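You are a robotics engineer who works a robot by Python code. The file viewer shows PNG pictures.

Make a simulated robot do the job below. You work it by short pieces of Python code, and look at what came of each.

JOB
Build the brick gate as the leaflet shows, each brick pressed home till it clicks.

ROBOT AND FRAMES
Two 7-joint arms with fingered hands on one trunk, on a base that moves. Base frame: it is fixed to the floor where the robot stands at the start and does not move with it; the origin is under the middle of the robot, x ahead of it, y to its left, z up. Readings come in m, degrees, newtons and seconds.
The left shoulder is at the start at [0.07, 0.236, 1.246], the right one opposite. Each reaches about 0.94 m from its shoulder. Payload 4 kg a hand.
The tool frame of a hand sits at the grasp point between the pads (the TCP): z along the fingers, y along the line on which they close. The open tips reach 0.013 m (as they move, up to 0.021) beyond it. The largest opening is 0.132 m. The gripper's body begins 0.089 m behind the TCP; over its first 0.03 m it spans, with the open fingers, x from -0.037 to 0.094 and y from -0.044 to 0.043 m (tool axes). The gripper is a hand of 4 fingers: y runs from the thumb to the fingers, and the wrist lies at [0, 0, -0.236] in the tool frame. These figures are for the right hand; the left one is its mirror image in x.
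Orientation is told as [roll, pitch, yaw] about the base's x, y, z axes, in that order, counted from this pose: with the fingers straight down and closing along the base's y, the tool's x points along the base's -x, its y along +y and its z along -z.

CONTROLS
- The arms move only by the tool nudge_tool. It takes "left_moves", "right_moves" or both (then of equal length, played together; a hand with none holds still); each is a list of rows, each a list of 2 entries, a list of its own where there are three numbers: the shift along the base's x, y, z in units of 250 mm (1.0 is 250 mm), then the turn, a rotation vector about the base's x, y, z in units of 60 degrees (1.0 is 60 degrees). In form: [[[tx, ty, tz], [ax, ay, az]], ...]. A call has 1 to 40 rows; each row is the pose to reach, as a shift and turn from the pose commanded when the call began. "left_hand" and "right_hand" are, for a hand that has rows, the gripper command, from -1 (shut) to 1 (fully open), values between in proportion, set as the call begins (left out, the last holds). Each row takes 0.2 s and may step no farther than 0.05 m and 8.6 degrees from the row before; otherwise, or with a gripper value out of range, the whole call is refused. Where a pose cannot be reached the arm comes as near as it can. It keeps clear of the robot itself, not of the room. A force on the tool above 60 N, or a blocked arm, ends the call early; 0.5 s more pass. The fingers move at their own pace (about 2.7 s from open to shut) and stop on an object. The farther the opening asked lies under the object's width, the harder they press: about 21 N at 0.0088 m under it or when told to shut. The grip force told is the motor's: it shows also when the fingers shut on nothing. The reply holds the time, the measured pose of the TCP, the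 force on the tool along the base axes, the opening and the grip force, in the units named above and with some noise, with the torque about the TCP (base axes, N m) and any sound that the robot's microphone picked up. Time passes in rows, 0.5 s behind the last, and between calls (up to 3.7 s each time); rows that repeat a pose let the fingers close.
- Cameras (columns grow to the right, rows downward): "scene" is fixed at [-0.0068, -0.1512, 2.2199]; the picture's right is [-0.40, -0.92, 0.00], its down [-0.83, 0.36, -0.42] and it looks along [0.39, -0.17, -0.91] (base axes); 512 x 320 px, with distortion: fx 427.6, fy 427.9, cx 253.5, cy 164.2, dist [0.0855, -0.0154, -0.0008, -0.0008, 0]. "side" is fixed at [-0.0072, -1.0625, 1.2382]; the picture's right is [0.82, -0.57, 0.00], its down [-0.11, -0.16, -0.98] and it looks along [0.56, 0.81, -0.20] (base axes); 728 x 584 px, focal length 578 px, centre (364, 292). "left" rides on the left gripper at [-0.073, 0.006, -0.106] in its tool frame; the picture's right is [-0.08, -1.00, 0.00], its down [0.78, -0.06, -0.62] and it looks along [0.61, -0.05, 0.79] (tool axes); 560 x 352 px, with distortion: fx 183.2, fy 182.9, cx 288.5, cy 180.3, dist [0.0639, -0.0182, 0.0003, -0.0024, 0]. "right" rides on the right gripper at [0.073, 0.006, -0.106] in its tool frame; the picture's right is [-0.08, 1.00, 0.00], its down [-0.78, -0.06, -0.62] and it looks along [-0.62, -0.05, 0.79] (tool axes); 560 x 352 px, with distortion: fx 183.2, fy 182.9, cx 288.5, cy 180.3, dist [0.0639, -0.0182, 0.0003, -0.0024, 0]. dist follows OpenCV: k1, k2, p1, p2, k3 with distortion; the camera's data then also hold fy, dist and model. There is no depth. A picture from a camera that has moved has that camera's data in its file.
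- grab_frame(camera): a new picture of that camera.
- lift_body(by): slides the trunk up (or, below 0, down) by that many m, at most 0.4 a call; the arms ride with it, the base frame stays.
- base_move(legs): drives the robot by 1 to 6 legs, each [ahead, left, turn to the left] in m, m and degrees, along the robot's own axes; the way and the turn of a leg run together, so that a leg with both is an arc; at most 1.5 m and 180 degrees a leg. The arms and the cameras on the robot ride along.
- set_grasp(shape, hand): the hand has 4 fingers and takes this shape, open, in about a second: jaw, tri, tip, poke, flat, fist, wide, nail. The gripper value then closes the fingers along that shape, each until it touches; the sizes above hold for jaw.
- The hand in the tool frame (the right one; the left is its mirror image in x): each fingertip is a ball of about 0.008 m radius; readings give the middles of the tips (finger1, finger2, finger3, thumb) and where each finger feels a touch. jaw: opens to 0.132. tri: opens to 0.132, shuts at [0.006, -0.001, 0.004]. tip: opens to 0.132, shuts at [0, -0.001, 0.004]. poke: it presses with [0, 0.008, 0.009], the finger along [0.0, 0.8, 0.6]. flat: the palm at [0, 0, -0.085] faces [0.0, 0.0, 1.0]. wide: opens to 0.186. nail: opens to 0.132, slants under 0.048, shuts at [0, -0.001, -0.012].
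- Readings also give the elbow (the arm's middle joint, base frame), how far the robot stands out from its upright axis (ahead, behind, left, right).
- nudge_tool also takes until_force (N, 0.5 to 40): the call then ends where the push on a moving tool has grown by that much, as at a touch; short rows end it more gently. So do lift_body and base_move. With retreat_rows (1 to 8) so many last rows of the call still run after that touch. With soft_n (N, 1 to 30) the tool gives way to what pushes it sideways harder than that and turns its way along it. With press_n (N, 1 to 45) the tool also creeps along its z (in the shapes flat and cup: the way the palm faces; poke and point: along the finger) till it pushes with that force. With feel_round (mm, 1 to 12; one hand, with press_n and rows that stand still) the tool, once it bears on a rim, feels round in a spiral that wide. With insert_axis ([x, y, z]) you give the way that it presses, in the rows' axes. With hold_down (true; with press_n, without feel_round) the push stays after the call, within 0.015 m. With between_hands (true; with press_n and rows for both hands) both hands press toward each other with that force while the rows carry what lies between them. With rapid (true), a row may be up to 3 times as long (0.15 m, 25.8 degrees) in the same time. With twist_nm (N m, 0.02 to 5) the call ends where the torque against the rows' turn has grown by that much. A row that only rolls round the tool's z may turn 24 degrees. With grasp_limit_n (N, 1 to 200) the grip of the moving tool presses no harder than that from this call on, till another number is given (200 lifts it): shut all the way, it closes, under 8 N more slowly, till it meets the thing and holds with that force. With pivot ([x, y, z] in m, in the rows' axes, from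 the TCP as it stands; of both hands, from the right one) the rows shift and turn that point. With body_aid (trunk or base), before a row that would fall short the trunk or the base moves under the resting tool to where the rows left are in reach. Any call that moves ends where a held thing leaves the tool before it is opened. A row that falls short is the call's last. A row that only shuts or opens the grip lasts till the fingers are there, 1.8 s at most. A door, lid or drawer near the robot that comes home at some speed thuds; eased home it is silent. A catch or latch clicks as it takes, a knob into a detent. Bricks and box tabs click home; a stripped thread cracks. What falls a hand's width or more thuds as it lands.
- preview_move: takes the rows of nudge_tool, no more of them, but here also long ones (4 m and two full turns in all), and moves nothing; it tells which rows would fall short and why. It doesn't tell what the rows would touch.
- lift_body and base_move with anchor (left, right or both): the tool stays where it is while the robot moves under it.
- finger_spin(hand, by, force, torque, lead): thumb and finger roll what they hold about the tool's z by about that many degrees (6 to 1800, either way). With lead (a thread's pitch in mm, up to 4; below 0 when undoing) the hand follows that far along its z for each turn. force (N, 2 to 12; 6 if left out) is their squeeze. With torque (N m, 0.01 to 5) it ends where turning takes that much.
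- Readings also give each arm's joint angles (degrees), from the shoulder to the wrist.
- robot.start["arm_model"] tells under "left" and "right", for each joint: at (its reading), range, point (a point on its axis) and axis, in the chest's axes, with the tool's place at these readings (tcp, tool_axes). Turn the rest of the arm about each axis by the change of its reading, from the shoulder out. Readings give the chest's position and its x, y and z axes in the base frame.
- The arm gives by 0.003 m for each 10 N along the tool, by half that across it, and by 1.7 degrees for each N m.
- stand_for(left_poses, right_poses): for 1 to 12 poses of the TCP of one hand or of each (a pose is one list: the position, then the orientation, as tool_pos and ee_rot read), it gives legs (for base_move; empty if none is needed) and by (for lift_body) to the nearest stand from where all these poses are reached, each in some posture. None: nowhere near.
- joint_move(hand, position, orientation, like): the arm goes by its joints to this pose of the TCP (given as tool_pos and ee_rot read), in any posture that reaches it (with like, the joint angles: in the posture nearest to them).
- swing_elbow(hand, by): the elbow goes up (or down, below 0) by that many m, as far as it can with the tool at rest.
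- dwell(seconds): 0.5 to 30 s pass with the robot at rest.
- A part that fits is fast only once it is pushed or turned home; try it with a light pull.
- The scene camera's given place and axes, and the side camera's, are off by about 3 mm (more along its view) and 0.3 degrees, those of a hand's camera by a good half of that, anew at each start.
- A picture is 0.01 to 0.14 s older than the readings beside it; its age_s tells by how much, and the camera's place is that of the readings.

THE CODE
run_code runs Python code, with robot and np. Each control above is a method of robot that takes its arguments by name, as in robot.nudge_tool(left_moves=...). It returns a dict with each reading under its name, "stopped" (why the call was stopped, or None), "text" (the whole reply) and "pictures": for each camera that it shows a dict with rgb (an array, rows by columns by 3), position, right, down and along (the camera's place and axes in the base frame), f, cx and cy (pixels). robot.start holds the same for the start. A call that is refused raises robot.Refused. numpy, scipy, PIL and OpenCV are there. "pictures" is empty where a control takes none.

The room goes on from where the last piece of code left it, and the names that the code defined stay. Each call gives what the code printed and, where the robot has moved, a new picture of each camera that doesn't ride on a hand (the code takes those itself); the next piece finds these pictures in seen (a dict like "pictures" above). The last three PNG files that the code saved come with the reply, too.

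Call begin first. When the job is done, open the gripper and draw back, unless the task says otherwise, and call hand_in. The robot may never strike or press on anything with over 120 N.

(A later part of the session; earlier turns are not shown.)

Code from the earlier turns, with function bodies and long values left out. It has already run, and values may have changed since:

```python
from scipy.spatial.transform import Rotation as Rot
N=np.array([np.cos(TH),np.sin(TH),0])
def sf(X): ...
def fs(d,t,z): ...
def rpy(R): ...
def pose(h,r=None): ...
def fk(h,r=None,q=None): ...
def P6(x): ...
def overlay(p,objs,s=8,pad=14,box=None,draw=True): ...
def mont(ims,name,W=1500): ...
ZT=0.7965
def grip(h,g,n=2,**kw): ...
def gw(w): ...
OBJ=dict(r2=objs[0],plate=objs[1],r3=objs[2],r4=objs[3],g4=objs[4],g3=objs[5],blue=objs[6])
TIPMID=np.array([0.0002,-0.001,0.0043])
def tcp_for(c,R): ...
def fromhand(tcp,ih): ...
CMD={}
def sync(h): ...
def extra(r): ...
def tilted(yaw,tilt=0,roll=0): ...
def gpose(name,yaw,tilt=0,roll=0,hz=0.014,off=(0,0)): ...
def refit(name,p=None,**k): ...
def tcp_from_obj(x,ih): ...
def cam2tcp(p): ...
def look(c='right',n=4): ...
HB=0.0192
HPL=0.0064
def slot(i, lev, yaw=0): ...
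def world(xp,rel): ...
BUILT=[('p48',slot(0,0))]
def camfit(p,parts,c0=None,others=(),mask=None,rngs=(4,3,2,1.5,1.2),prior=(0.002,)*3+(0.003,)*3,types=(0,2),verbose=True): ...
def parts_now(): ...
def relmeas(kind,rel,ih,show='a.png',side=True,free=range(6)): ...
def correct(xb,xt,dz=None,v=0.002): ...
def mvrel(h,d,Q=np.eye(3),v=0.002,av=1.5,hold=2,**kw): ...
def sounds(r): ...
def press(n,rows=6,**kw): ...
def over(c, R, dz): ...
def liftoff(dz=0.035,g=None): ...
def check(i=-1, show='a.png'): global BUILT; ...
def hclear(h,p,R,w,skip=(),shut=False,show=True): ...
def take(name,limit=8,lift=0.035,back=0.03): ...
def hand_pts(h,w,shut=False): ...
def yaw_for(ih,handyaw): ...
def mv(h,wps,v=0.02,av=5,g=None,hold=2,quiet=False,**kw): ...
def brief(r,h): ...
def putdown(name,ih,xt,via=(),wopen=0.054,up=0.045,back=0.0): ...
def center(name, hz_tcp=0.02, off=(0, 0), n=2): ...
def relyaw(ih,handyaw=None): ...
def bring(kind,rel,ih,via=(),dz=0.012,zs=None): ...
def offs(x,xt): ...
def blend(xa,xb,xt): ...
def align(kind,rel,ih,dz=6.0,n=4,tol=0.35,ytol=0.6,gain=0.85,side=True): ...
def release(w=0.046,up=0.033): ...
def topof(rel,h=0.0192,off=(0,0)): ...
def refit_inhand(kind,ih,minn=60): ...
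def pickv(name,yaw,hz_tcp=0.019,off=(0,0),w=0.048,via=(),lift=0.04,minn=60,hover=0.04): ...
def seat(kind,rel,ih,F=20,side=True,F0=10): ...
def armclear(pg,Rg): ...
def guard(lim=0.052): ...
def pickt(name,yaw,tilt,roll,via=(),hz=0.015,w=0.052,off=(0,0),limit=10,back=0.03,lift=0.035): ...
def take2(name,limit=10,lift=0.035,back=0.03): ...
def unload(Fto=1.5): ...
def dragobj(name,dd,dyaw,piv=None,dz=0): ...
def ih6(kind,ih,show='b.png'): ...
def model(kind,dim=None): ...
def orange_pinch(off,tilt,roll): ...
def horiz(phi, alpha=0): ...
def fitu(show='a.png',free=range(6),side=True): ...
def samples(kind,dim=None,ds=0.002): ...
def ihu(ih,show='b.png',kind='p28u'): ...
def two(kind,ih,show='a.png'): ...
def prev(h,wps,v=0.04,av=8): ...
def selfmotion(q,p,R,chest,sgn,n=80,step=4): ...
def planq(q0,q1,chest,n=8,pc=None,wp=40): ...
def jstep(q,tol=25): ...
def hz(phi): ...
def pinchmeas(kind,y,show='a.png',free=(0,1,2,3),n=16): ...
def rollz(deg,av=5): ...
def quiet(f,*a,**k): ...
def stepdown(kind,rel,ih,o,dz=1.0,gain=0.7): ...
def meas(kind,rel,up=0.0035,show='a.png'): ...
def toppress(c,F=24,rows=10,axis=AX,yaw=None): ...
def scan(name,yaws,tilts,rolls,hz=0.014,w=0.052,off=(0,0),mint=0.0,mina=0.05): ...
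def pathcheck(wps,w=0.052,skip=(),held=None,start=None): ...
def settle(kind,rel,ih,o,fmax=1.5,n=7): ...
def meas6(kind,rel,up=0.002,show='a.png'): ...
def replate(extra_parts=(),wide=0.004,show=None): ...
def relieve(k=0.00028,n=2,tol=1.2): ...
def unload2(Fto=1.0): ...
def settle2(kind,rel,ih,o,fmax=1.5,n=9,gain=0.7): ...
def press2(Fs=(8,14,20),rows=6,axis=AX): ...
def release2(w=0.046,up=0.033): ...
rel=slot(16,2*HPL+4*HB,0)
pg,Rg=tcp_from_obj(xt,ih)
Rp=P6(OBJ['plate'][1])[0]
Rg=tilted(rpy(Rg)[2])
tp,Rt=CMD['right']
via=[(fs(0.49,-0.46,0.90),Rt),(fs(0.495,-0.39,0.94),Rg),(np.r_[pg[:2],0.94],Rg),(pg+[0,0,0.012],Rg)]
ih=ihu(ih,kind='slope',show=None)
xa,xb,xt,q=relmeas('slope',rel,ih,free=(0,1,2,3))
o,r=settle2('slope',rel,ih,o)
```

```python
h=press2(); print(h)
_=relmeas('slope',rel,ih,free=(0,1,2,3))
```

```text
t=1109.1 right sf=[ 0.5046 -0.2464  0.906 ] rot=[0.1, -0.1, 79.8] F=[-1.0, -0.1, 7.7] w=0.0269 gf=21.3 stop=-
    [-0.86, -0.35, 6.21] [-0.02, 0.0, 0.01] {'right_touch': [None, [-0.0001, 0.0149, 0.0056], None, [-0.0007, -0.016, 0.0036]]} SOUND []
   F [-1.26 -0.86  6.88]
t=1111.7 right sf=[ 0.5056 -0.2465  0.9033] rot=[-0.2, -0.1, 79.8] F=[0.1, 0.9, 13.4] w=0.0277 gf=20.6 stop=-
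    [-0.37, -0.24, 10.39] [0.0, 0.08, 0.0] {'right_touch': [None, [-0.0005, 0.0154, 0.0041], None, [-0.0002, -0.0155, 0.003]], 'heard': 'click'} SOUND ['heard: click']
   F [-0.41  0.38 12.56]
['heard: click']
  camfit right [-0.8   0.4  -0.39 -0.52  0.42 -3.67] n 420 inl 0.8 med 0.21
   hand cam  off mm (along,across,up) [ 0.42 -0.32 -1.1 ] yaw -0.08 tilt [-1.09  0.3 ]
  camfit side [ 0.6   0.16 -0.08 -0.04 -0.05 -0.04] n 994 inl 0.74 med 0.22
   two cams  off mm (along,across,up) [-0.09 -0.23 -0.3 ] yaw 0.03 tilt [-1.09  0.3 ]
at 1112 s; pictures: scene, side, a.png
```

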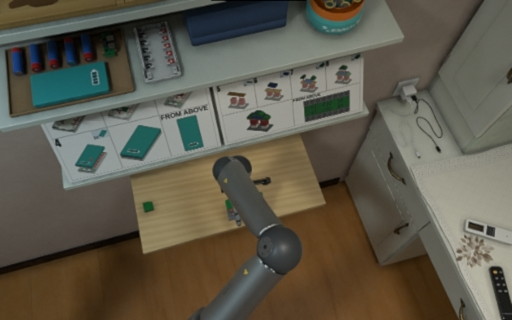

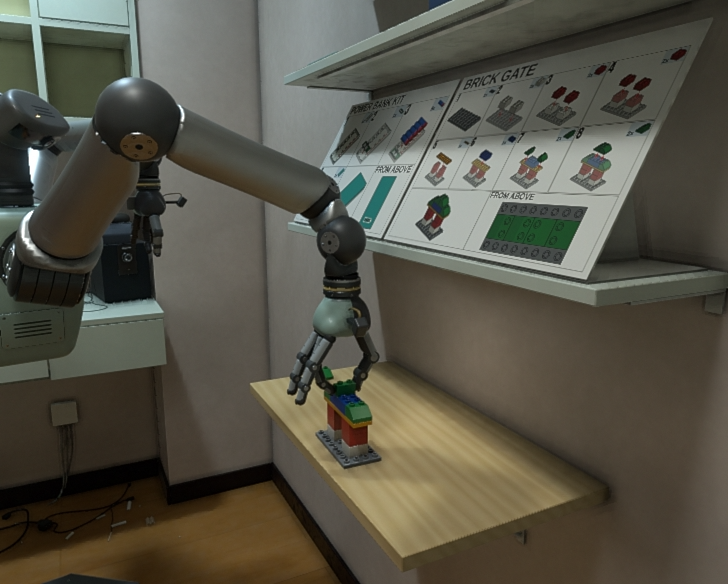

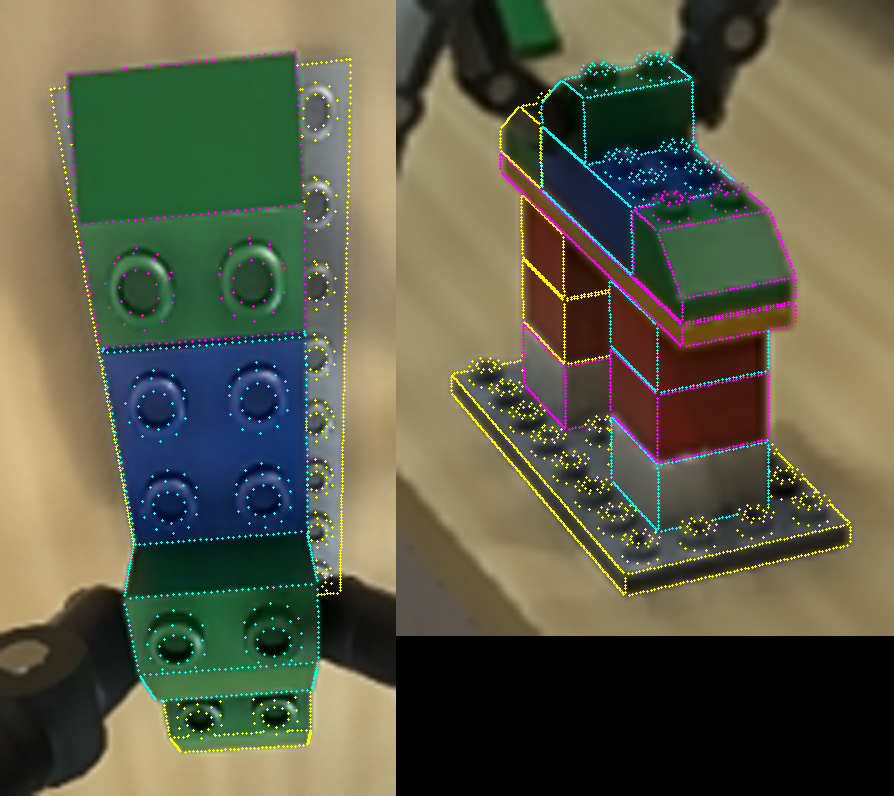

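```python
release2(up=0.04); BUILT.append(('slope',rel)); replate()
pg,Rg=gpose('g2',-95,45,12,hz=0.0145,off=(-0.005,0)); print(sf(pg),sf(pg-0.236*Rg[:,2]))
via=[(fs(0.49,-0.10,0.94),tilted(60)),(fs(0.48,-0.03,0.90),tilted(-20)),(fs(0.48,0.02,0.89),tilted(-80,15,5)),(fs(0.50,0.05,0.87),Rg),(pg+[0,0,0.04]-0.03*N,Rg),(pg+[0,0,0.028],Rg)]
pathcheck(via+[(pg,Rg)],w=0.05,skip=['g2'])
print(prev('right',via+[(pg,Rg)]))
```

```text
F [-0.59  0.75 12.86]
   F [ 1.08 -0.68  4.4 ]
   F [-0.16  0.27  0.15]
[]
  plate moved [-0.61 -0.55  0.   -0.41] [ 0.5053 -0.2614  0.7977] 79.59 1358
[0.6006 0.0615 0.8152] [ 0.5615 -0.1044  0.9785]
  to [ 0.49 -0.1   0.94] [('gate', 24), ('plate', 121), ('table', 129)] arm 0.076 ik 0.0 [-19. 137.  19. 116. -62.  36.  -9.]
  to [ 0.48 -0.03  0.9 ] [('gate', 87), ('table', 89), ('plate', 139)] arm 0.09 ik 0.0 [-31. 136.  33. 121. -62.  29.  84.]
  to [0.48 0.02 0.89] [('table', 76), ('gate', 114), ('plate', 151)] arm 0.091 ik 0.0 [-38. 124.  42. 122. -58.  27. 145.]
  to [0.5  0.05 0.87] [('table', 55), ('gate', 120), ('plate', 154)] arm 0.101 ik 0.0 [-46. 101.  40. 124. -37.  21. 151.]
  to [0.571 0.061 0.855] [('table', 41), ('wall', 105), ('gate', 120)] arm 0.096 ik 0.0 [-56. 114.  42. 111. -26.  25. 153.]
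  to [0.601 0.061 0.843] [('table', 29), ('wall', 75), ('gate', 134)] arm 0.081 ik 0.0 [-60. 118.  43. 104. -22.  28. 153.]
  to [0.601 0.061 0.815] [('table', 1), ('wall', 75), ('gate', 141)] arm 0.084 ik 0.0 [-64. 119.  42. 103. -19.  27. 151.]
every row is in reach
right fingertips at the last pose, as now bent (base frame): [[0.701, -0.038, 0.855], [0.635, -0.027, 0.817], [0.698, -0.07, 0.823], [0.573, -0.014, 0.809]]
at 1120 s; pictures: scene, side
```

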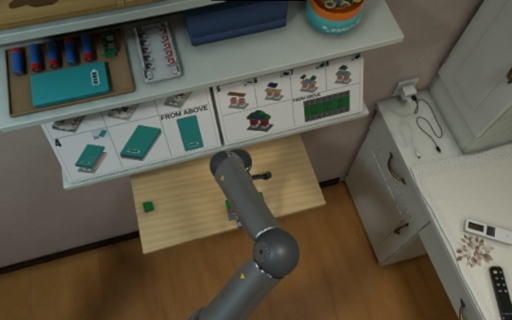

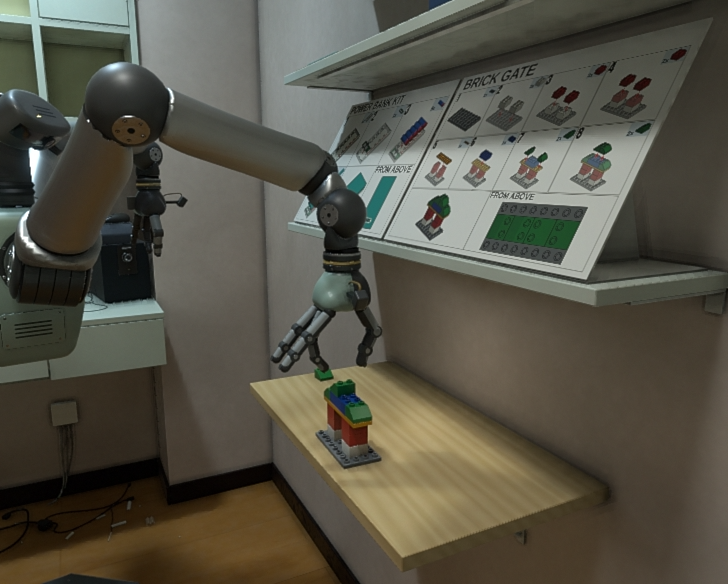

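```python
r=mv('right',via[:4],v=0.02,av=6,g=gw(0.05)); guard(0.08)
r=mv('right',via[4:5],v=0.01,until_force=8); guard(0.07)
r=mv('right',via[5:],v=0.008,until_force=6); guard(0.065)
p=refit('g2',n=24,dx=0.005); mont([overlay(p,[OBJ['g2']],s=5,pad=50)],'b.png')
```

```text
t=1128.5 right sf=[0.5008 0.0487 0.8692] rot=[12.1, 44.9, -94.6] F=[-1.2, 0.2, -0.3] w=0.0511 gf=0.1 stop=-
   clear 0.144 q [-44.4, 100.4, 39.1, 124.9, -37.1, 20.7, 151.1] {}
t=1132.1 right sf=[0.57   0.0608 0.8553] rot=[12.1, 44.9, -94.6] F=[-0.5, 0.1, -0.8] w=0.0511 gf=0.1 stop=-
   clear 0.097 q [-53.5, 113.8, 39.8, 111.8, -25.3, 24.8, 153.2] {}
t=1134.3 right sf=[0.5992 0.0606 0.8432] rot=[11.9, 45.0, -94.7] F=[-0.3, -0.2, -0.6] w=0.0511 gf=0.1 stop=-
   clear 0.084 q [-56.5, 118.9, 38.5, 105.3, -20.2, 27.7, 153.9] {}
slope sf [0.601  0.0633 0.7977] yaw -95.17 tilt [0. 0.] n 129 inl 0.87 med 0.19
   moved [ 0.8  3.5  0.  -0.6]
at 1134 s; pictures: scene, side, b.png
```

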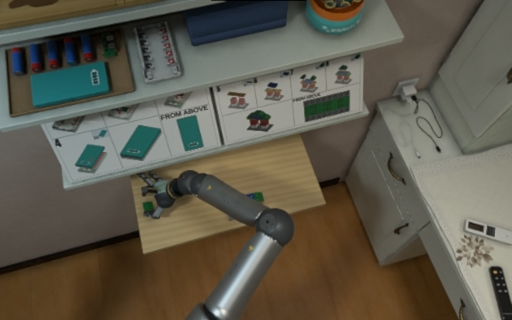

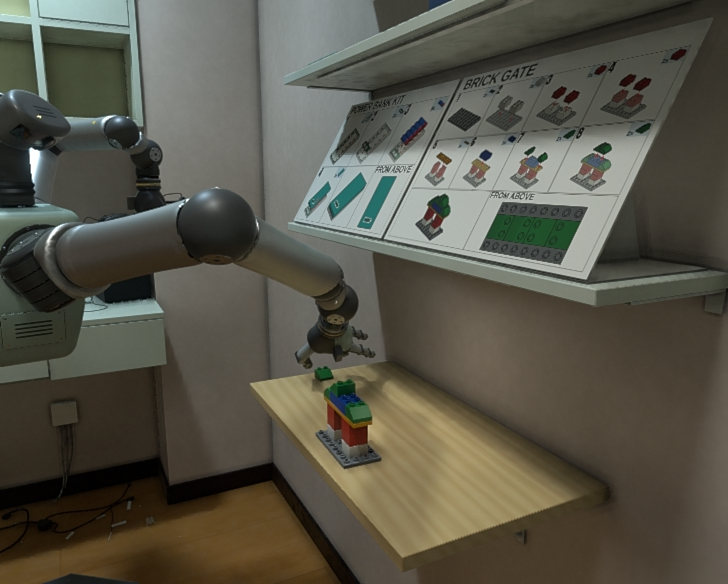

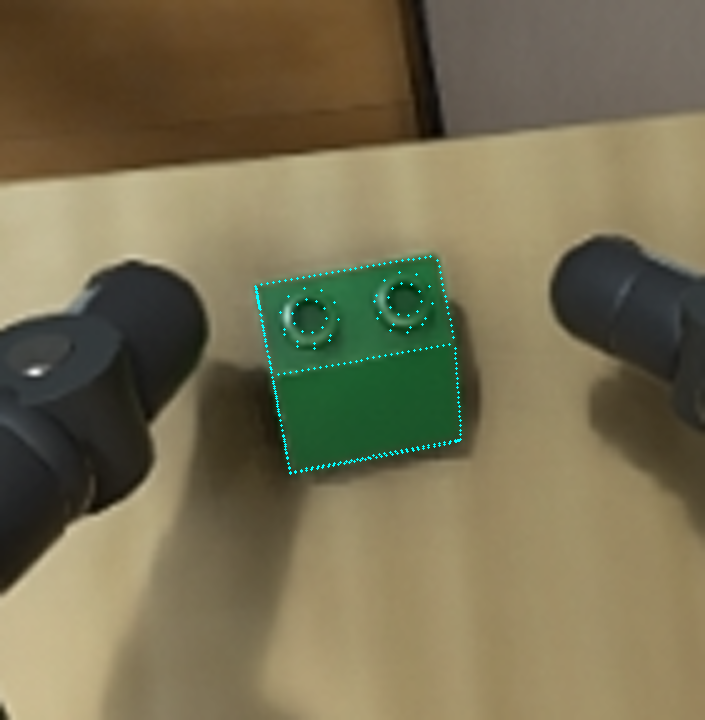

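```python
pg,Rg=gpose('g2',-95,45,12,hz=0.0145,off=(-0.005,0))
r=mv('right',[(pg+[0,0,0.02],Rg),(pg,Rg)],v=0.004,until_force=3.5); assert pose('right')[0][2]-pg[2]<0.004
if r['stopped']: r=mvrel('right',[0,0,0.0006],v=0.001,quiet=True)
x,i2,pp=pinchmeas('slope',OBJ['g2'][1],free=(0,1,3),show='a.png')
assert abs(pp[1])<3 and 9<pp[2]<17.2 and -9<pp[0]<-2.5
r=grip('right',-1,n=5,grasp_limit_n=10); brief(r,'right'); print(extra(r))
x,ih,pp=pinchmeas('slope',x,free=(0,1,3),show=None)
r=mvrel('right',[0,0,0.012],v=0.003); ih=ihu(ih,kind='slope')
```

```text
t=1136.9 right sf=[0.6005 0.0655 0.8187] rot=[11.7, 45.0, -95.1] F=[0.1, 0.1, 0.4] w=0.0511 gf=0.0 stop=stopped in row 10 (right hand): the force on the tool changed by as mu
   clear 0.099 q [-60.1, 119.9, 38.4, 104.6, -17.4, 25.9, 153.7] {'right_touch': [None, None, None, [-0.0069, -0.038, 0.014]]}
slope sf [0.6022 0.0604 0.7977] yaw -94.72 tilt [0. 0.] n 130 inl 0.9 med 0.21
slope sf [0.6022 0.0604 0.7977] yaw -94.77 tilt [0. 0.] n 130 inl 0.9 med 0.22
   pinch point [-6.78  0.43 18.09] tcp read-cam [-1.6  1.8  0.3] tool y in plate [0.154 0.978 0.143] tool z [-0.69   0.21  -0.692]
Traceback (most recent call last):
  File "code166", line 5, in <module>
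    assert abs(pp[1])<3 and 9<pp[2]<17.2 and -9<pp[0]<-2.5
           ^^^^^^^^^^^^^^^^^^^^^^^^^^^^^^^^^^^^^^^^^^^^^^^
AssertionError
at 1138 s; pictures: scene, side, a.png
```

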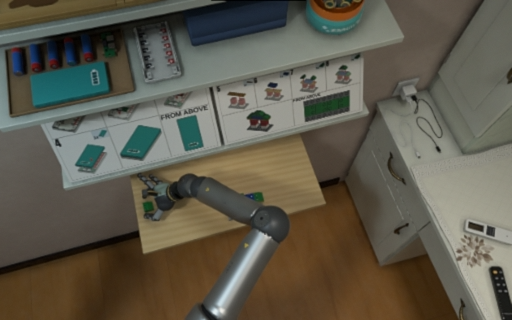

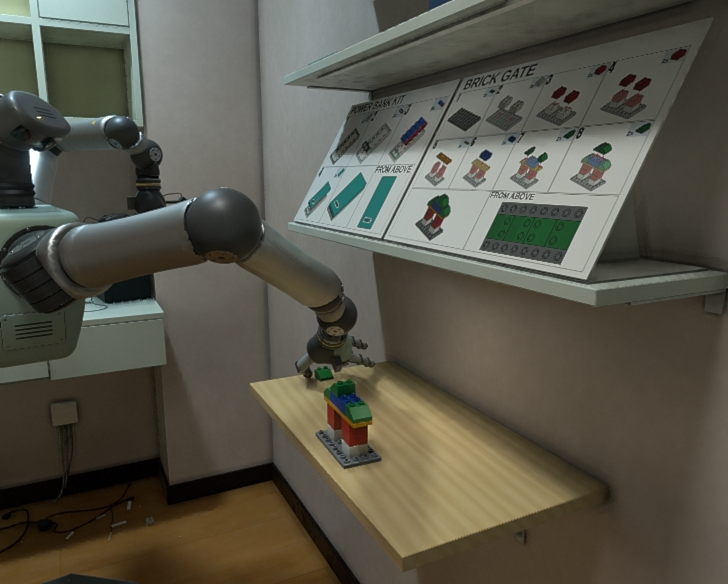

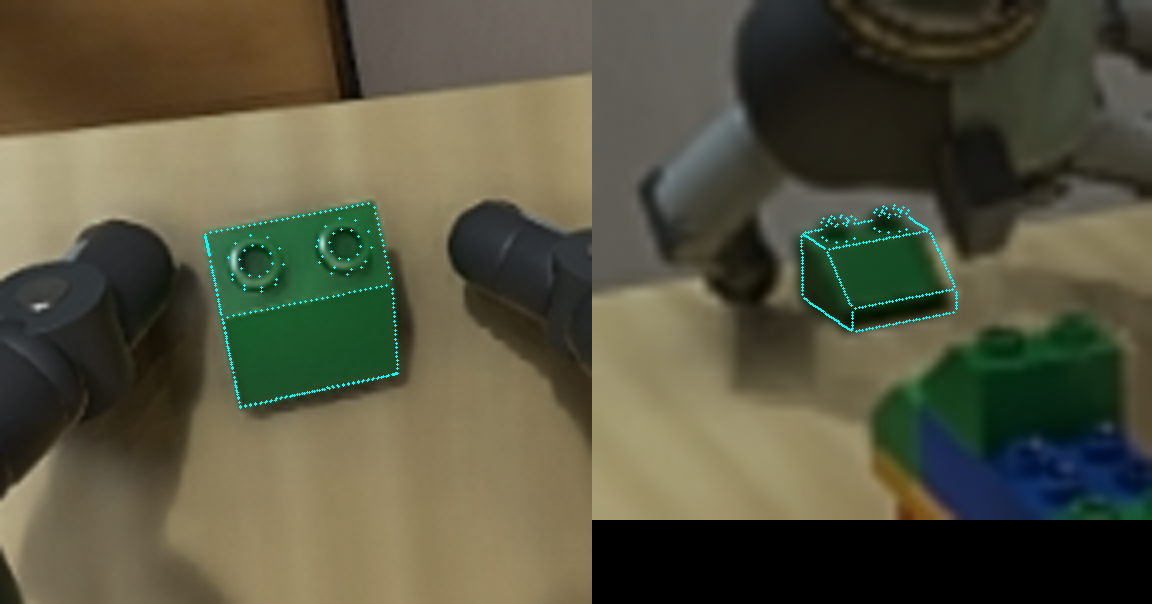

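```python
OBJ['g2']=('slope',x); tp,Rt=CMD['right']; c=tp+Rt@TIPMID; Rn=tilted(-95,45,8.5)
r=mv('right',[(tcp_for(c,Rn),Rn)],v=0.002,av=1,g=gw(0.042),hold=3)
r=mvrel('right',[0,0,-0.004],v=0.0008,until_force=2.5,hold=2)
if r['stopped']: r=mvrel('right',[0,0,0.0004],v=0.001,quiet=True)
x,i2,pp=pinchmeas('slope',OBJ['g2'][1],free=(0,1,3),show='a.png')
```

```text
t=1139.9 right sf=[0.6016 0.0649 0.8185] rot=[8.8, 45.2, -95.0] F=[-0.9, 0.0, -0.9] w=0.0433 gf=0.0 stop=-
   clear 0.09 q [-58.4, 123.1, 34.7, 101.9, -14.8, 30.9, 155.2] {}
t=1142.0 right sf=[0.6018 0.0643 0.8173] rot=[8.7, 45.2, -95.1] F=[0.4, -0.4, 1.6] w=0.0424 gf=0.1 stop=stopped in row 8 (right hand): the force on the tool changed by as muc
   clear 0.091 q [-58.6, 123.1, 34.7, 101.8, -14.7, 31.0, 155.2] {'right_touch': [None, None, None, [-0.0069, -0.034, 0.014]]}
slope sf [0.6025 0.0609 0.7977] yaw -94.96 tilt [0. 0.] n 105 inl 0.88 med 0.16
slope sf [0.6024 0.0608 0.7977] yaw -94.97 tilt [0. 0.] n 104 inl 0.87 med 0.17
   pinch point [-6.54 -0.02 15.2 ] tcp read-cam [-0.6  0.5  1.4] tool y in plate [0.108 0.988 0.107] tool z [-0.702  0.152 -0.696]
at 1143 s; pictures: scene, side, a.png
```

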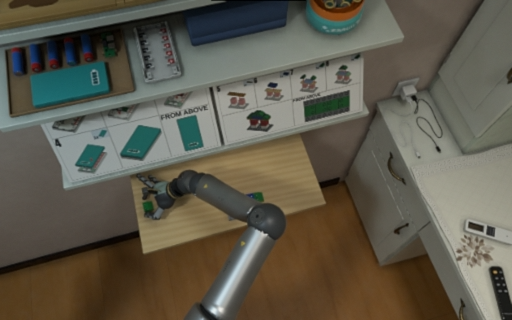

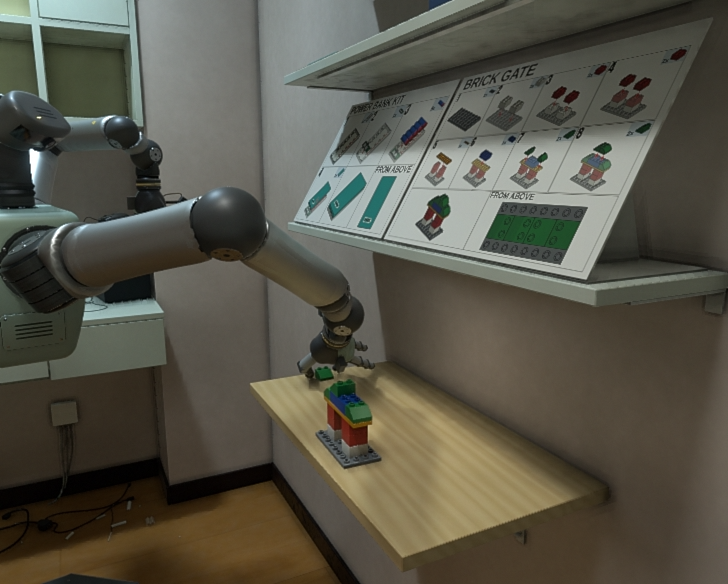

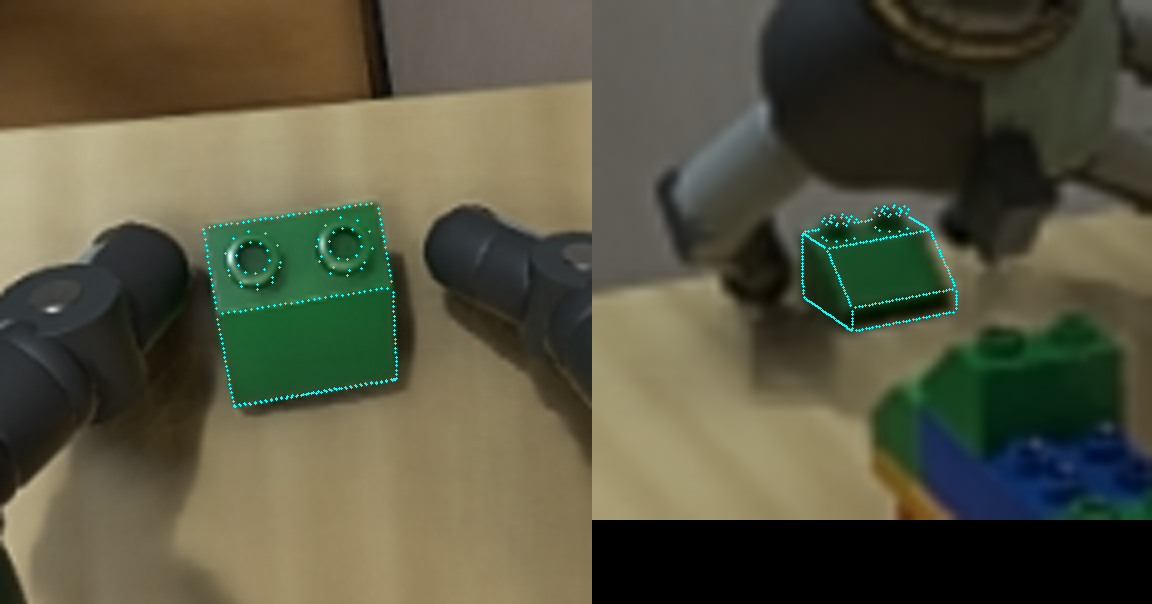

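```python
r=mvrel('right',[0,0,0.0005],v=0.001,quiet=True)
r=grip('right',-1,n=5,grasp_limit_n=10); brief(r,'right'); print(extra(r))
x,ih,pp=pinchmeas('slope',x,free=(0,1,3),show=None)
r=mvrel('right',[0,0,0.012],v=0.003); ih=ihu(ih,kind='slope')
```

```text
t=1145.8 right sf=[0.6019 0.0646 0.8173] rot=[8.8, 45.2, -95.0] F=[0.5, -0.1, 0.1] w=0.028 gf=9.9 stop=-
{'right_touch': [None, [-0.0005, 0.0166, 0.0043], None, [0.0006, -0.0145, 0.0039]]}
slope sf [0.6041 0.0603 0.7977] yaw -96.69 tilt [0. 0.] n 101 inl 0.89 med 0.2
slope sf [0.6041 0.0603 0.7977] yaw -96.65 tilt [0. 0.] n 101 inl 0.88 med 0.2
   pinch point [-7.15 -1.86 15.21] tcp read-cam [-0.6  0.5  1.4] tool y in plate [0.08  0.991 0.107] tool z [-0.706  0.132 -0.696]
t=1147.8 right sf=[0.6012 0.066  0.8291] rot=[8.8, 45.2, -95.0] F=[-0.2, -0.2, 0.1] w=0.028 gf=10.0 stop=-
   clear 0.082 q [-56.9, 122.8, 34.8, 102.3, -15.8, 31.4, 155.6] {'right_touch': [None, [0.0007, 0.0174, 0.0034], None, [-0.0003, -0.0149, 0.0033]]}
slope sf [0.6037 0.0625 0.8119] yaw -96.97 tilt [-0.01 -1.51] n 85 inl 0.87 med 0.14
   pinch point in plate frame [-7.7 -2.1 13.1]
at 1148 s; pictures: scene, side, b.png
```

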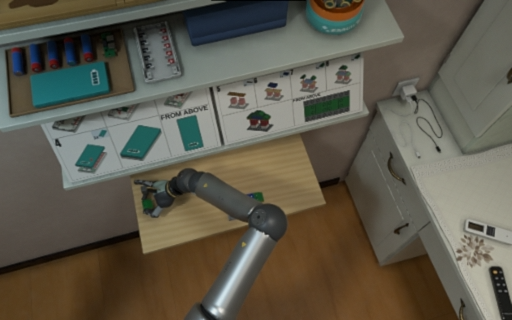

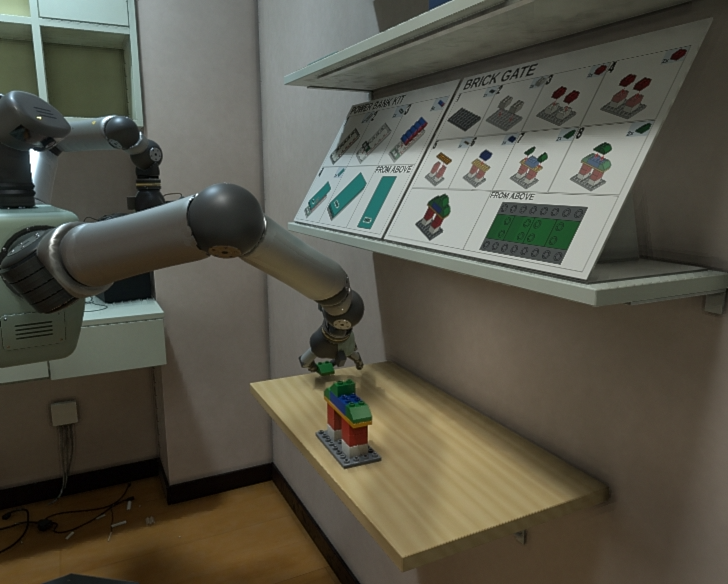

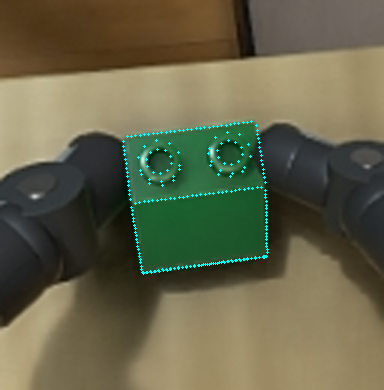

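```python
tp,Rt=CMD['right']; tgt=fs(0.495,0.06,0.83)
print(prev('right',[(tgt,Rt),(tgt-[0,0,0.015],Rt)]))
r=mv('right',[(tgt,Rt)],v=0.01); print(sf(fk('right')).round(2)[3:])
r=mvrel('right',[0,0,-0.007],v=0.003,quiet=True)
r=mvrel('right',[0,0,-0.009],v=0.001,until_force=2.5); assert r['stopped'] and pose('right')[0][2]<0.8205
xh=fromhand(look()['tcp'],ih); xh[2]=ZT; xh[4:]=0; OBJ['g2']=('slope',xh)
r=mvrel('right',[0,0,0.0008],v=0.001,quiet=True)
r=grip('right',gw(0.044),n=4); print(extra(r),sounds(r)); sync('right')
r=mvrel('right',[0,0,0.05],v=0.008)
p=refit('g2',n=20,dx=0.005); mont([overlay(p,[OBJ['g2']],s=4,pad=50)],'b.png')
```

```text
every row is in reach
right fingertips at the last pose, as now bent (base frame): [[0.578, -0.008, 0.838], [0.521, -0.012, 0.815], [0.573, -0.039, 0.805], [0.477, -0.004, 0.811]]
t=1150.9 right sf=[0.4935 0.0602 0.8298] rot=[8.9, 45.3, -95.0] F=[-0.1, 0.1, 0.0] w=0.028 gf=10.0 stop=-
   clear 0.159 q [-43.7, 107.7, 27.5, 123.3, -25.9, 21.0, 151.4] {'right_touch': [None, [0.0003, 0.0163, 0.0043], None, [0.0006, -0.0149, 0.0047]]}
[[ 0.24 -0.33  1.16]
 [ 0.43 -0.15  1.06]
 [ 0.46 -0.11  1.  ]
 [ 0.47 -0.07  0.96]
 [ 0.49  0.06  0.83]]
t=1155.1 right sf=[0.4937 0.0612 0.817 ] rot=[8.9, 45.2, -94.9] F=[-1.0, 0.3, 1.3] w=0.0281 gf=9.9 stop=stopped in row 11 (right hand): the force on the tool changed by as mu
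   clear 0.165 q [-46.0, 108.5, 27.1, 122.6, -23.9, 20.3, 150.4] {'right_touch': [None, [0.0008, 0.0167, 0.0038], [-0.0287, 0.0768, 0.0091], [-0.0002, -0.0153, 0.004]]}
{'right_touch': [None, None, None, [-0.0056, -0.0356, 0.0145]]} []
t=1160.4 right sf=[0.4953 0.0607 0.869 ] rot=[8.6, 45.2, -95.0] F=[0.7, 0.6, 0.4] w=0.0444 gf=0.1 stop=-
   clear 0.14 q [-37.2, 106.5, 28.5, 124.4, -30.8, 23.9, 154.5] {}
slope sf [0.497  0.0577 0.7977] yaw -96.47 tilt [0. 0.] n 93 inl 0.98 med 0.11
   moved [0.6 2.1 0.  0.5]
at 1160 s; pictures: scene, side, b.png
```

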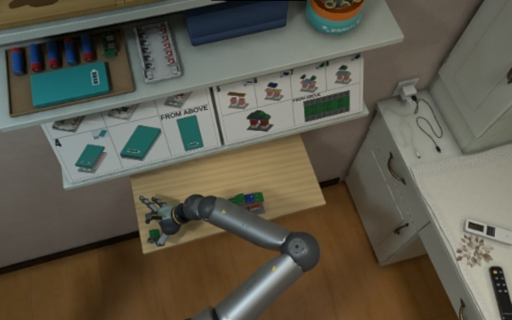

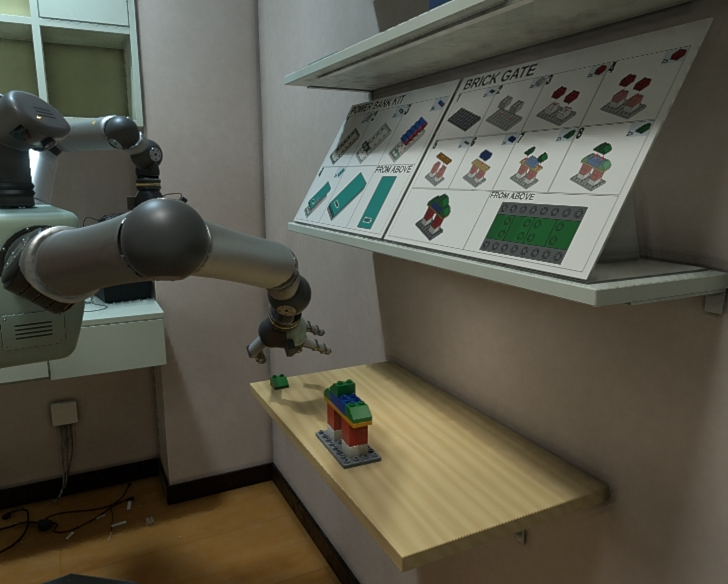

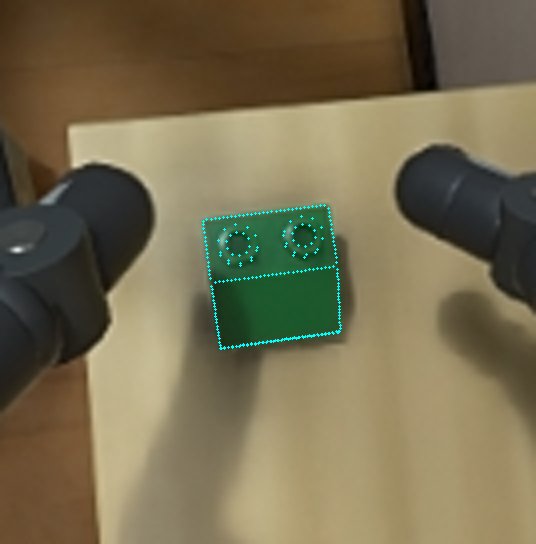

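```python
via=[(fs(0.485,0.04,0.885),tilted(-80,10,3)),(fs(0.485,0.04,0.885),tilted(0)),(fs(0.495,0.055,0.865),tilted(83.5))]
pathcheck(via,w=0.048)
r=mv('right',via,v=0.02,av=6,g=gw(0.048)); guard(0.07)
refit('g2',n=20,dx=0.005)
ih=pickv('g2',83.5,hz_tcp=0.0178,off=(-0.0025,0),lift=0.04,minn=40); del OBJ['g2']
print(relyaw(ih),(ih[0].T@(TIPMID-ih[1])*1e3).round(1))
```

```text
to [0.485 0.04  0.885] [('g2', 37), ('table', 56), ('gate', 131)] arm 0.094 ik 0.0 [-34. 138.  33. 121. -47.  29. 152.]
  to [0.485 0.04  0.885] [('g2', 51), ('table', 72), ('gate', 174)] arm 0.087 ik 0.0 [-36. 147.  37. 120. -53.  29.  75.]
  to [0.495 0.055 0.865] [('g2', 34), ('table', 54), ('gate', 170)] arm 0.086 ik 0.0 [-43. 147.  42. 117. -56.  26.  -8.]
Traceback (most recent call last):
  File "code170", line 3, in <module>
    r=mv('right',via,v=0.02,av=6,g=gw(0.048)); guard(0.07)
  File "code49", line 8, in mv
    if 'every row is in reach' not in tx: raise RuntimeError('preview: '+tx)
                                          ^^^^^^^^^^^^^^^^^^^^^^^^^^^^^^^^^^
RuntimeError: preview: right hand would fall short: row 37 (row 37: joint 7 at its end (1 is at the shoulder); short by 0.0 m and 157.0 degrees; another posture of the arm reaches the last pose; with body_aid the robot looks for a place from which the rows are in reach)
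right fingertips at the last pose, as now bent (base frame): [[0.393, -0.027, 0.878], [0.468, -0.012, 0.86], [0.399, 0.019, 0.877], [0.53, -0.019, 0.861]]
at 1160 s; pictures: scene, side
```

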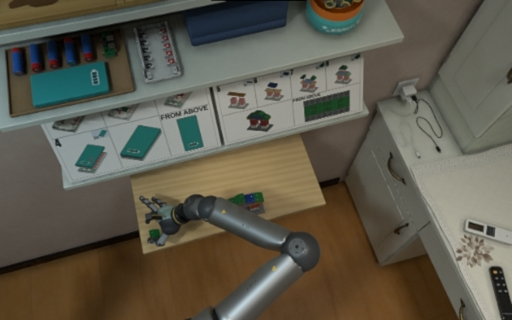

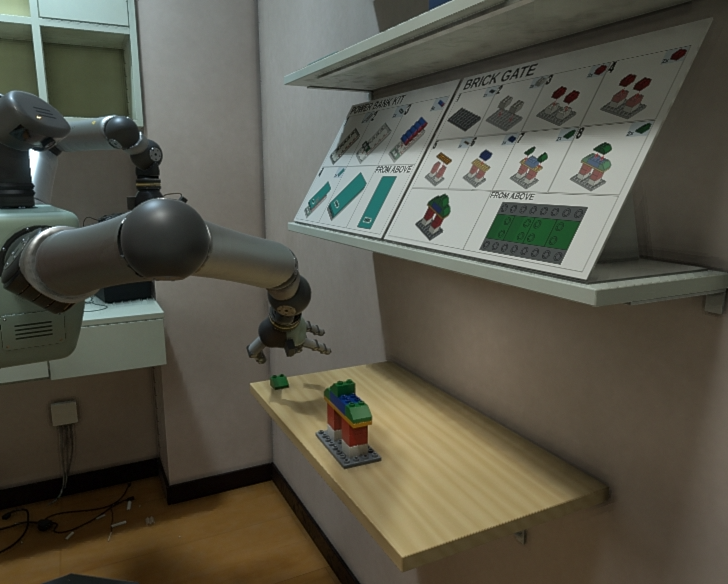

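```python
r=mv('right',via[:2],v=0.02,av=6,g=gw(0.048)); guard(0.07)
r=mv('right',via[2:],v=0.02,av=6); guard(0.07)
refit('g2',n=20,dx=0.005)
ih=pickv('g2',83.5,hz_tcp=0.0178,off=(-0.0025,0),lift=0.04,minn=40); del OBJ['g2']
print(relyaw(ih),(ih[0].T@(TIPMID-ih[1])*1e3).round(1))
```

```text
t=1166.1 right sf=[0.4858 0.0389 0.885 ] rot=[0.0, 0.0, 0.0] F=[-0.2, 0.0, -0.7] w=0.0474 gf=0.1 stop=-
   clear 0.099 q [-42.3, 140.7, 48.0, 119.9, -65.2, 26.3, 73.0] {}
t=1169.8 right sf=[0.495  0.0546 0.8651] rot=[0.3, 0.0, 83.4] F=[0.2, -0.7, 0.1] w=0.0474 gf=0.1 stop=-
   clear 0.087 q [-45.9, 143.7, 47.9, 117.3, -62.9, 24.9, -9.5] {}
slope sf [0.4961 0.0551 0.7977] yaw -96.37 tilt [0. 0.] n 93 inl 0.95 med 0.15
   moved [-1.2 -2.4  0.   0.1]
   hand clearance mm [('table', 5), ('gate', 158), ('plate', 189), ('wall', 226)]
t=1170.9 right sf=[0.495  0.0563 0.8551] rot=[0.0, 0.2, 83.8] F=[0.2, 0.4, 0.4] w=0.0474 gf=0.0 stop=-
   clear 0.091 q [-47.8, 143.6, 48.7, 117.8, -63.0, 22.8, -9.2] {}
slope sf [0.4967 0.0546 0.7977] yaw -96.78 tilt [0. 0.] n 84 inl 0.99 med 0.13
   moved [ 0.4 -0.6  0.  -0.4]
slope sf [0.4961 0.0557 0.7977] yaw -96.42 tilt [0. 0.] n 60 inl 0.85 med 0.2
   moved [-0.4  1.2  0.   0.4]
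   center shift [0.3 2.  0.1] [-0.2  0.   0. ]
slope sf [0.4972 0.0565 0.7977] yaw -96.54 tilt [0. 0.] n 56 inl 0.84 med 0.19
   moved [ 1.2  0.7  0.  -0.1]
   center shift [-0.7  0.   0.1] [-0.1 -0.   0. ]
t=1177.8 right sf=[0.4942 0.0593 0.816 ] rot=[0.0, -0.2, 83.5] F=[0.2, -0.4, -0.9] w=0.0271 gf=21.3 stop=-
    [None, [-0.0003, 0.0158, 0.0051], None, [-0.0002, -0.0162, 0.0027]]
slope sf [0.4955 0.055  0.7977] yaw -96.38 tilt [0. 0.] n 45 inl 0.96 med 0.15
   moved [-1.8 -1.3  0.   0.2]
  in hand mm [ 3.95  0.24 16.67] euler [ -0.03   0.03 179.92]
slope sf [0.4955 0.0565 0.8385] yaw -96.18 tilt [ 0.22 -0.1 ] n 69 inl 0.88 med 0.16
  in hand mm [ 3.93  0.2  16.67] euler [ -0.03   0.03 179.66]
-180.0 [-3.7  1.2 12.4]
at 1180 s; pictures: scene, side, b.png
```

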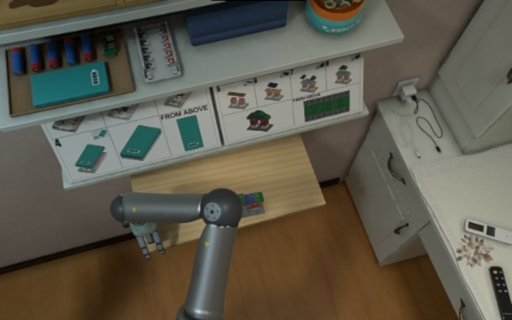

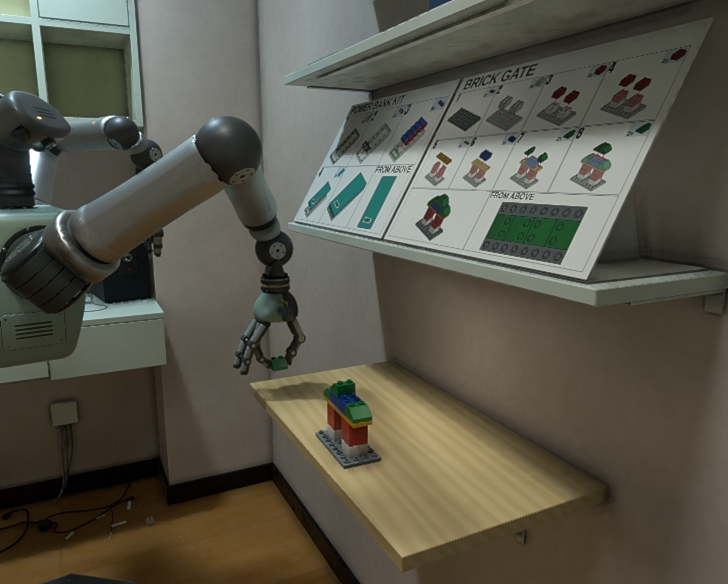

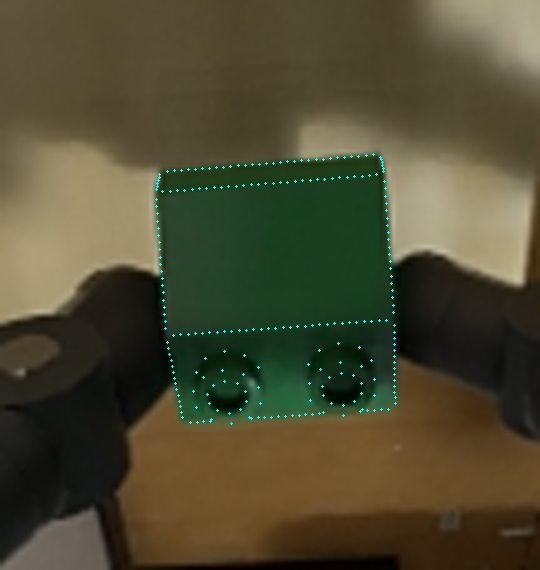

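```python
rel=slot(-16,2*HPL+4*HB,180); xt=world(OBJ['plate'][1],rel); pg,Rg=tcp_from_obj(xt,ih); Rp=P6(OBJ['plate'][1])[0]; out=-Rp[:,0]*0.004
Rg=tilted(rpy(Rg)[2])
via=[(fs(0.495,-0.02,0.90),Rg),(fs(0.50,-0.11,0.952),Rg),(np.r_[(pg+out)[:2],0.952],Rg),(pg+out+[0,0,0.027],Rg)]
pathcheck(via+[(pg+out*0.5+[0,0,0.008],Rg),(pg,Rg)],w=0.03,held=('slope',ih))
r=mv('right',via[:3],v=0.015,av=6); r=mv('right',via[3:],v=0.006)
xa,xb,xt,q=relmeas('slope',rel,ih,free=(0,1,2,3)); o=blend(xa,xb,xt)
```

```text
to [ 0.495 -0.02   0.9  ] [('table', 48), ('gate', 131), ('held-gate', 157)] arm 0.085 ik 0.0 [-38. 134.  42. 117. -69.  27. -17.]
  to [ 0.5   -0.11   0.952] [('held-gate', 80), ('table', 93), ('gate', 95)] arm 0.08 ik 0.0 [-26. 128.  35. 111. -80.  32. -36.]
  to [ 0.505 -0.277  0.952] [('held-gate', 24), ('gate', 29), ('held-plate', 127)] arm 0.075 ik 0.0 [-16. 122.  14.  93. -84.  31. -67.]
  to [ 0.505 -0.277  0.931] [('held-gate', 6), ('gate', 15), ('held-plate', 106)] arm 0.075 ik 0.0 [-17. 120.  13.  94. -82.  29. -65.]
  to [ 0.505 -0.275  0.912] [('held-gate', 2), ('gate', 7), ('held-plate', 87)] arm 0.075 ik 0.0 [-18. 119.  13.  95. -80.  27. -64.]
  to [ 0.505 -0.273  0.904] [('held-gate', 0), ('gate', 2), ('held-plate', 79)] arm 0.075 ik 0.0 [-18. 118.  13.  96. -80.  26. -63.]
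t=1186.3 right sf=[ 0.5052 -0.2773  0.9509] rot=[0.0, 0.0, 79.2] F=[0.2, 0.2, 0.2] w=0.0271 gf=20.8 stop=-
   clear 0.079 q [-11.5, 129.5, 1.9, 96.1, -72.3, 36.9, -62.3] {'right_touch': [None, [0.0004, 0.016, 0.0051], None, [0.0002, -0.0164, 0.0027]]}
t=1188.0 right sf=[ 0.505  -0.2773  0.9315] rot=[0.0, 0.0, 79.2] F=[-0.2, 0.7, -0.4] w=0.0271 gf=21.1 stop=-
   clear 0.079 q [-12.4, 127.7, 1.5, 97.4, -70.7, 34.5, -61.0] {'right_touch': [None, [0.0003, 0.0163, 0.0051], None, [-0.0002, -0.0174, 0.003]]}
  camfit right [ 0.58  0.01 -0.91 -0.85 -2.55 -0.94] n 475 inl 0.83 med 0.2
   hand cam  off mm (along,across,up) [-5.   -0.61 25.77] yaw -0.1 tilt [-0.15 -0.1 ]
  camfit side [ 0.29  0.47 -0.21 -0.02 -0.01 -0.02] n 1039 inl 0.72 med 0.22
   two cams  off mm (along,across,up) [-4.9  -0.58 25.57] yaw -0.23 tilt [-0.15 -0.1 ]
at 1188 s; pictures: scene, side, a.png
```

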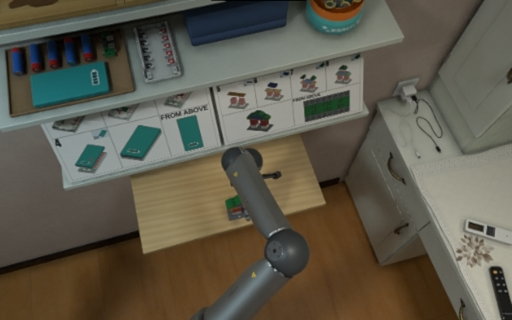

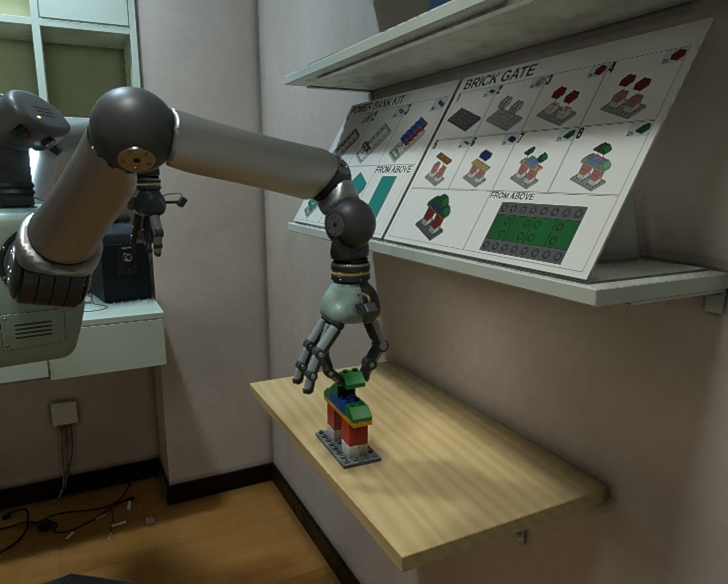

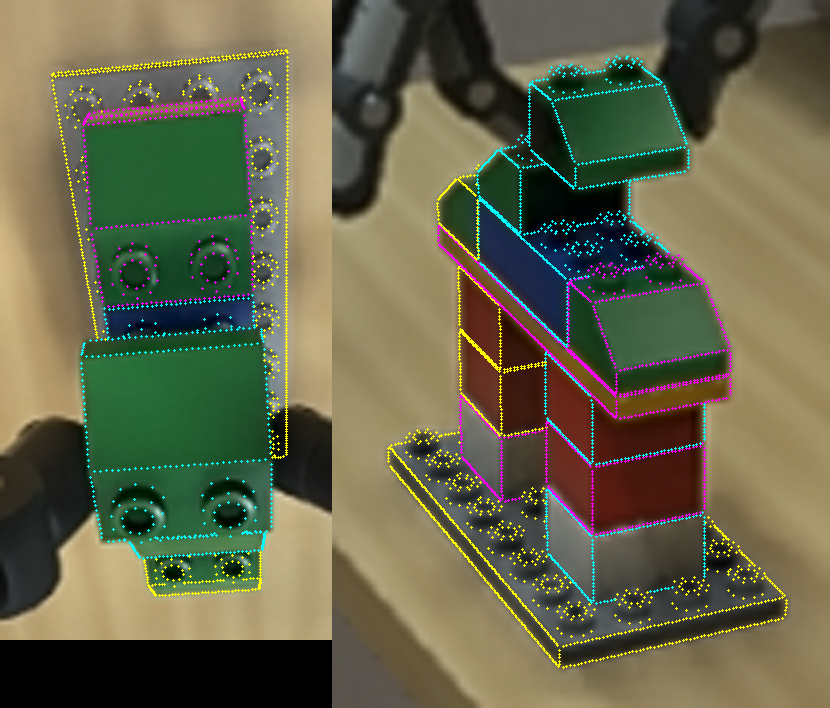

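```python
r=mvrel('right',Rp@np.r_[-2.0-o[0],-o[1],7.8-o[2]]*1e-3,Rot.from_euler('z',-o[3],degrees=True).as_matrix(),v=0.003,until_force=3,hold=3)
xa,xb,xt,q=relmeas('slope',rel,ih,free=(0,1,2,3)); o=blend(xa,xb,xt); print(o); assert not r['stopped'] and abs(o[2]-7.8)<2
o,r=settle2('slope',rel,ih,o)
```

```text
t=1190.7 right sf=[ 0.5041 -0.2745  0.9141] rot=[-0.1, 0.0, 79.2] F=[-0.2, -0.4, -1.5] w=0.0271 gf=21.0 stop=-
   clear 0.079 q [-13.4, 126.3, 1.7, 98.9, -69.4, 32.4, -59.3] {'right_touch': [None, [-0.0001, 0.0162, 0.0049], None, [-0.0001, -0.0164, 0.0027]]}
  camfit right [ 0.8  -0.39 -0.21 -0.86 -0.68 -0.02] n 467 inl 0.83 med 0.16
   hand cam  off mm (along,across,up) [-1.15 -0.03  8.52] yaw 0.04 tilt [-0.12 -0.06]
  camfit side [ 0.31  0.63  0.14 -0.02 -0.   -0.02] n 1000 inl 0.75 med 0.22
   two cams  off mm (along,across,up) [-0.93 -0.06  8.1 ] yaw 0.1 tilt [-0.12 -0.06]
[-0.9863 -0.0406  8.0953  0.0705]
off [-1.14 -0.52  6.79  0.06] F [0.12, 0.19, -0.21] w 0.0271 []
off [-0.23  0.74  5.42  0.16] F [-0.07, 0.2, -0.14] w 0.0271 []
off [0.39 0.29 5.35 0.07] F [0.06, 0.08, -0.1] w 0.0271 []
off [-0.15 -0.09  5.09  0.14] F [0.04, 0.28, -0.19] w 0.0271 []
off [-0.34 -0.31  3.96  0.13] F [-0.22, -0.46, 0.09] w 0.0271 []
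off [0.31 0.07 3.27 0.39] F [0.05, -0.13, 0.41] w 0.0271 []
off [0.44 0.02 2.85 0.29] F [-0.09, 0.36, 2.19] w 0.0271 []
at 1203 s; pictures: scene, side, a.png
```

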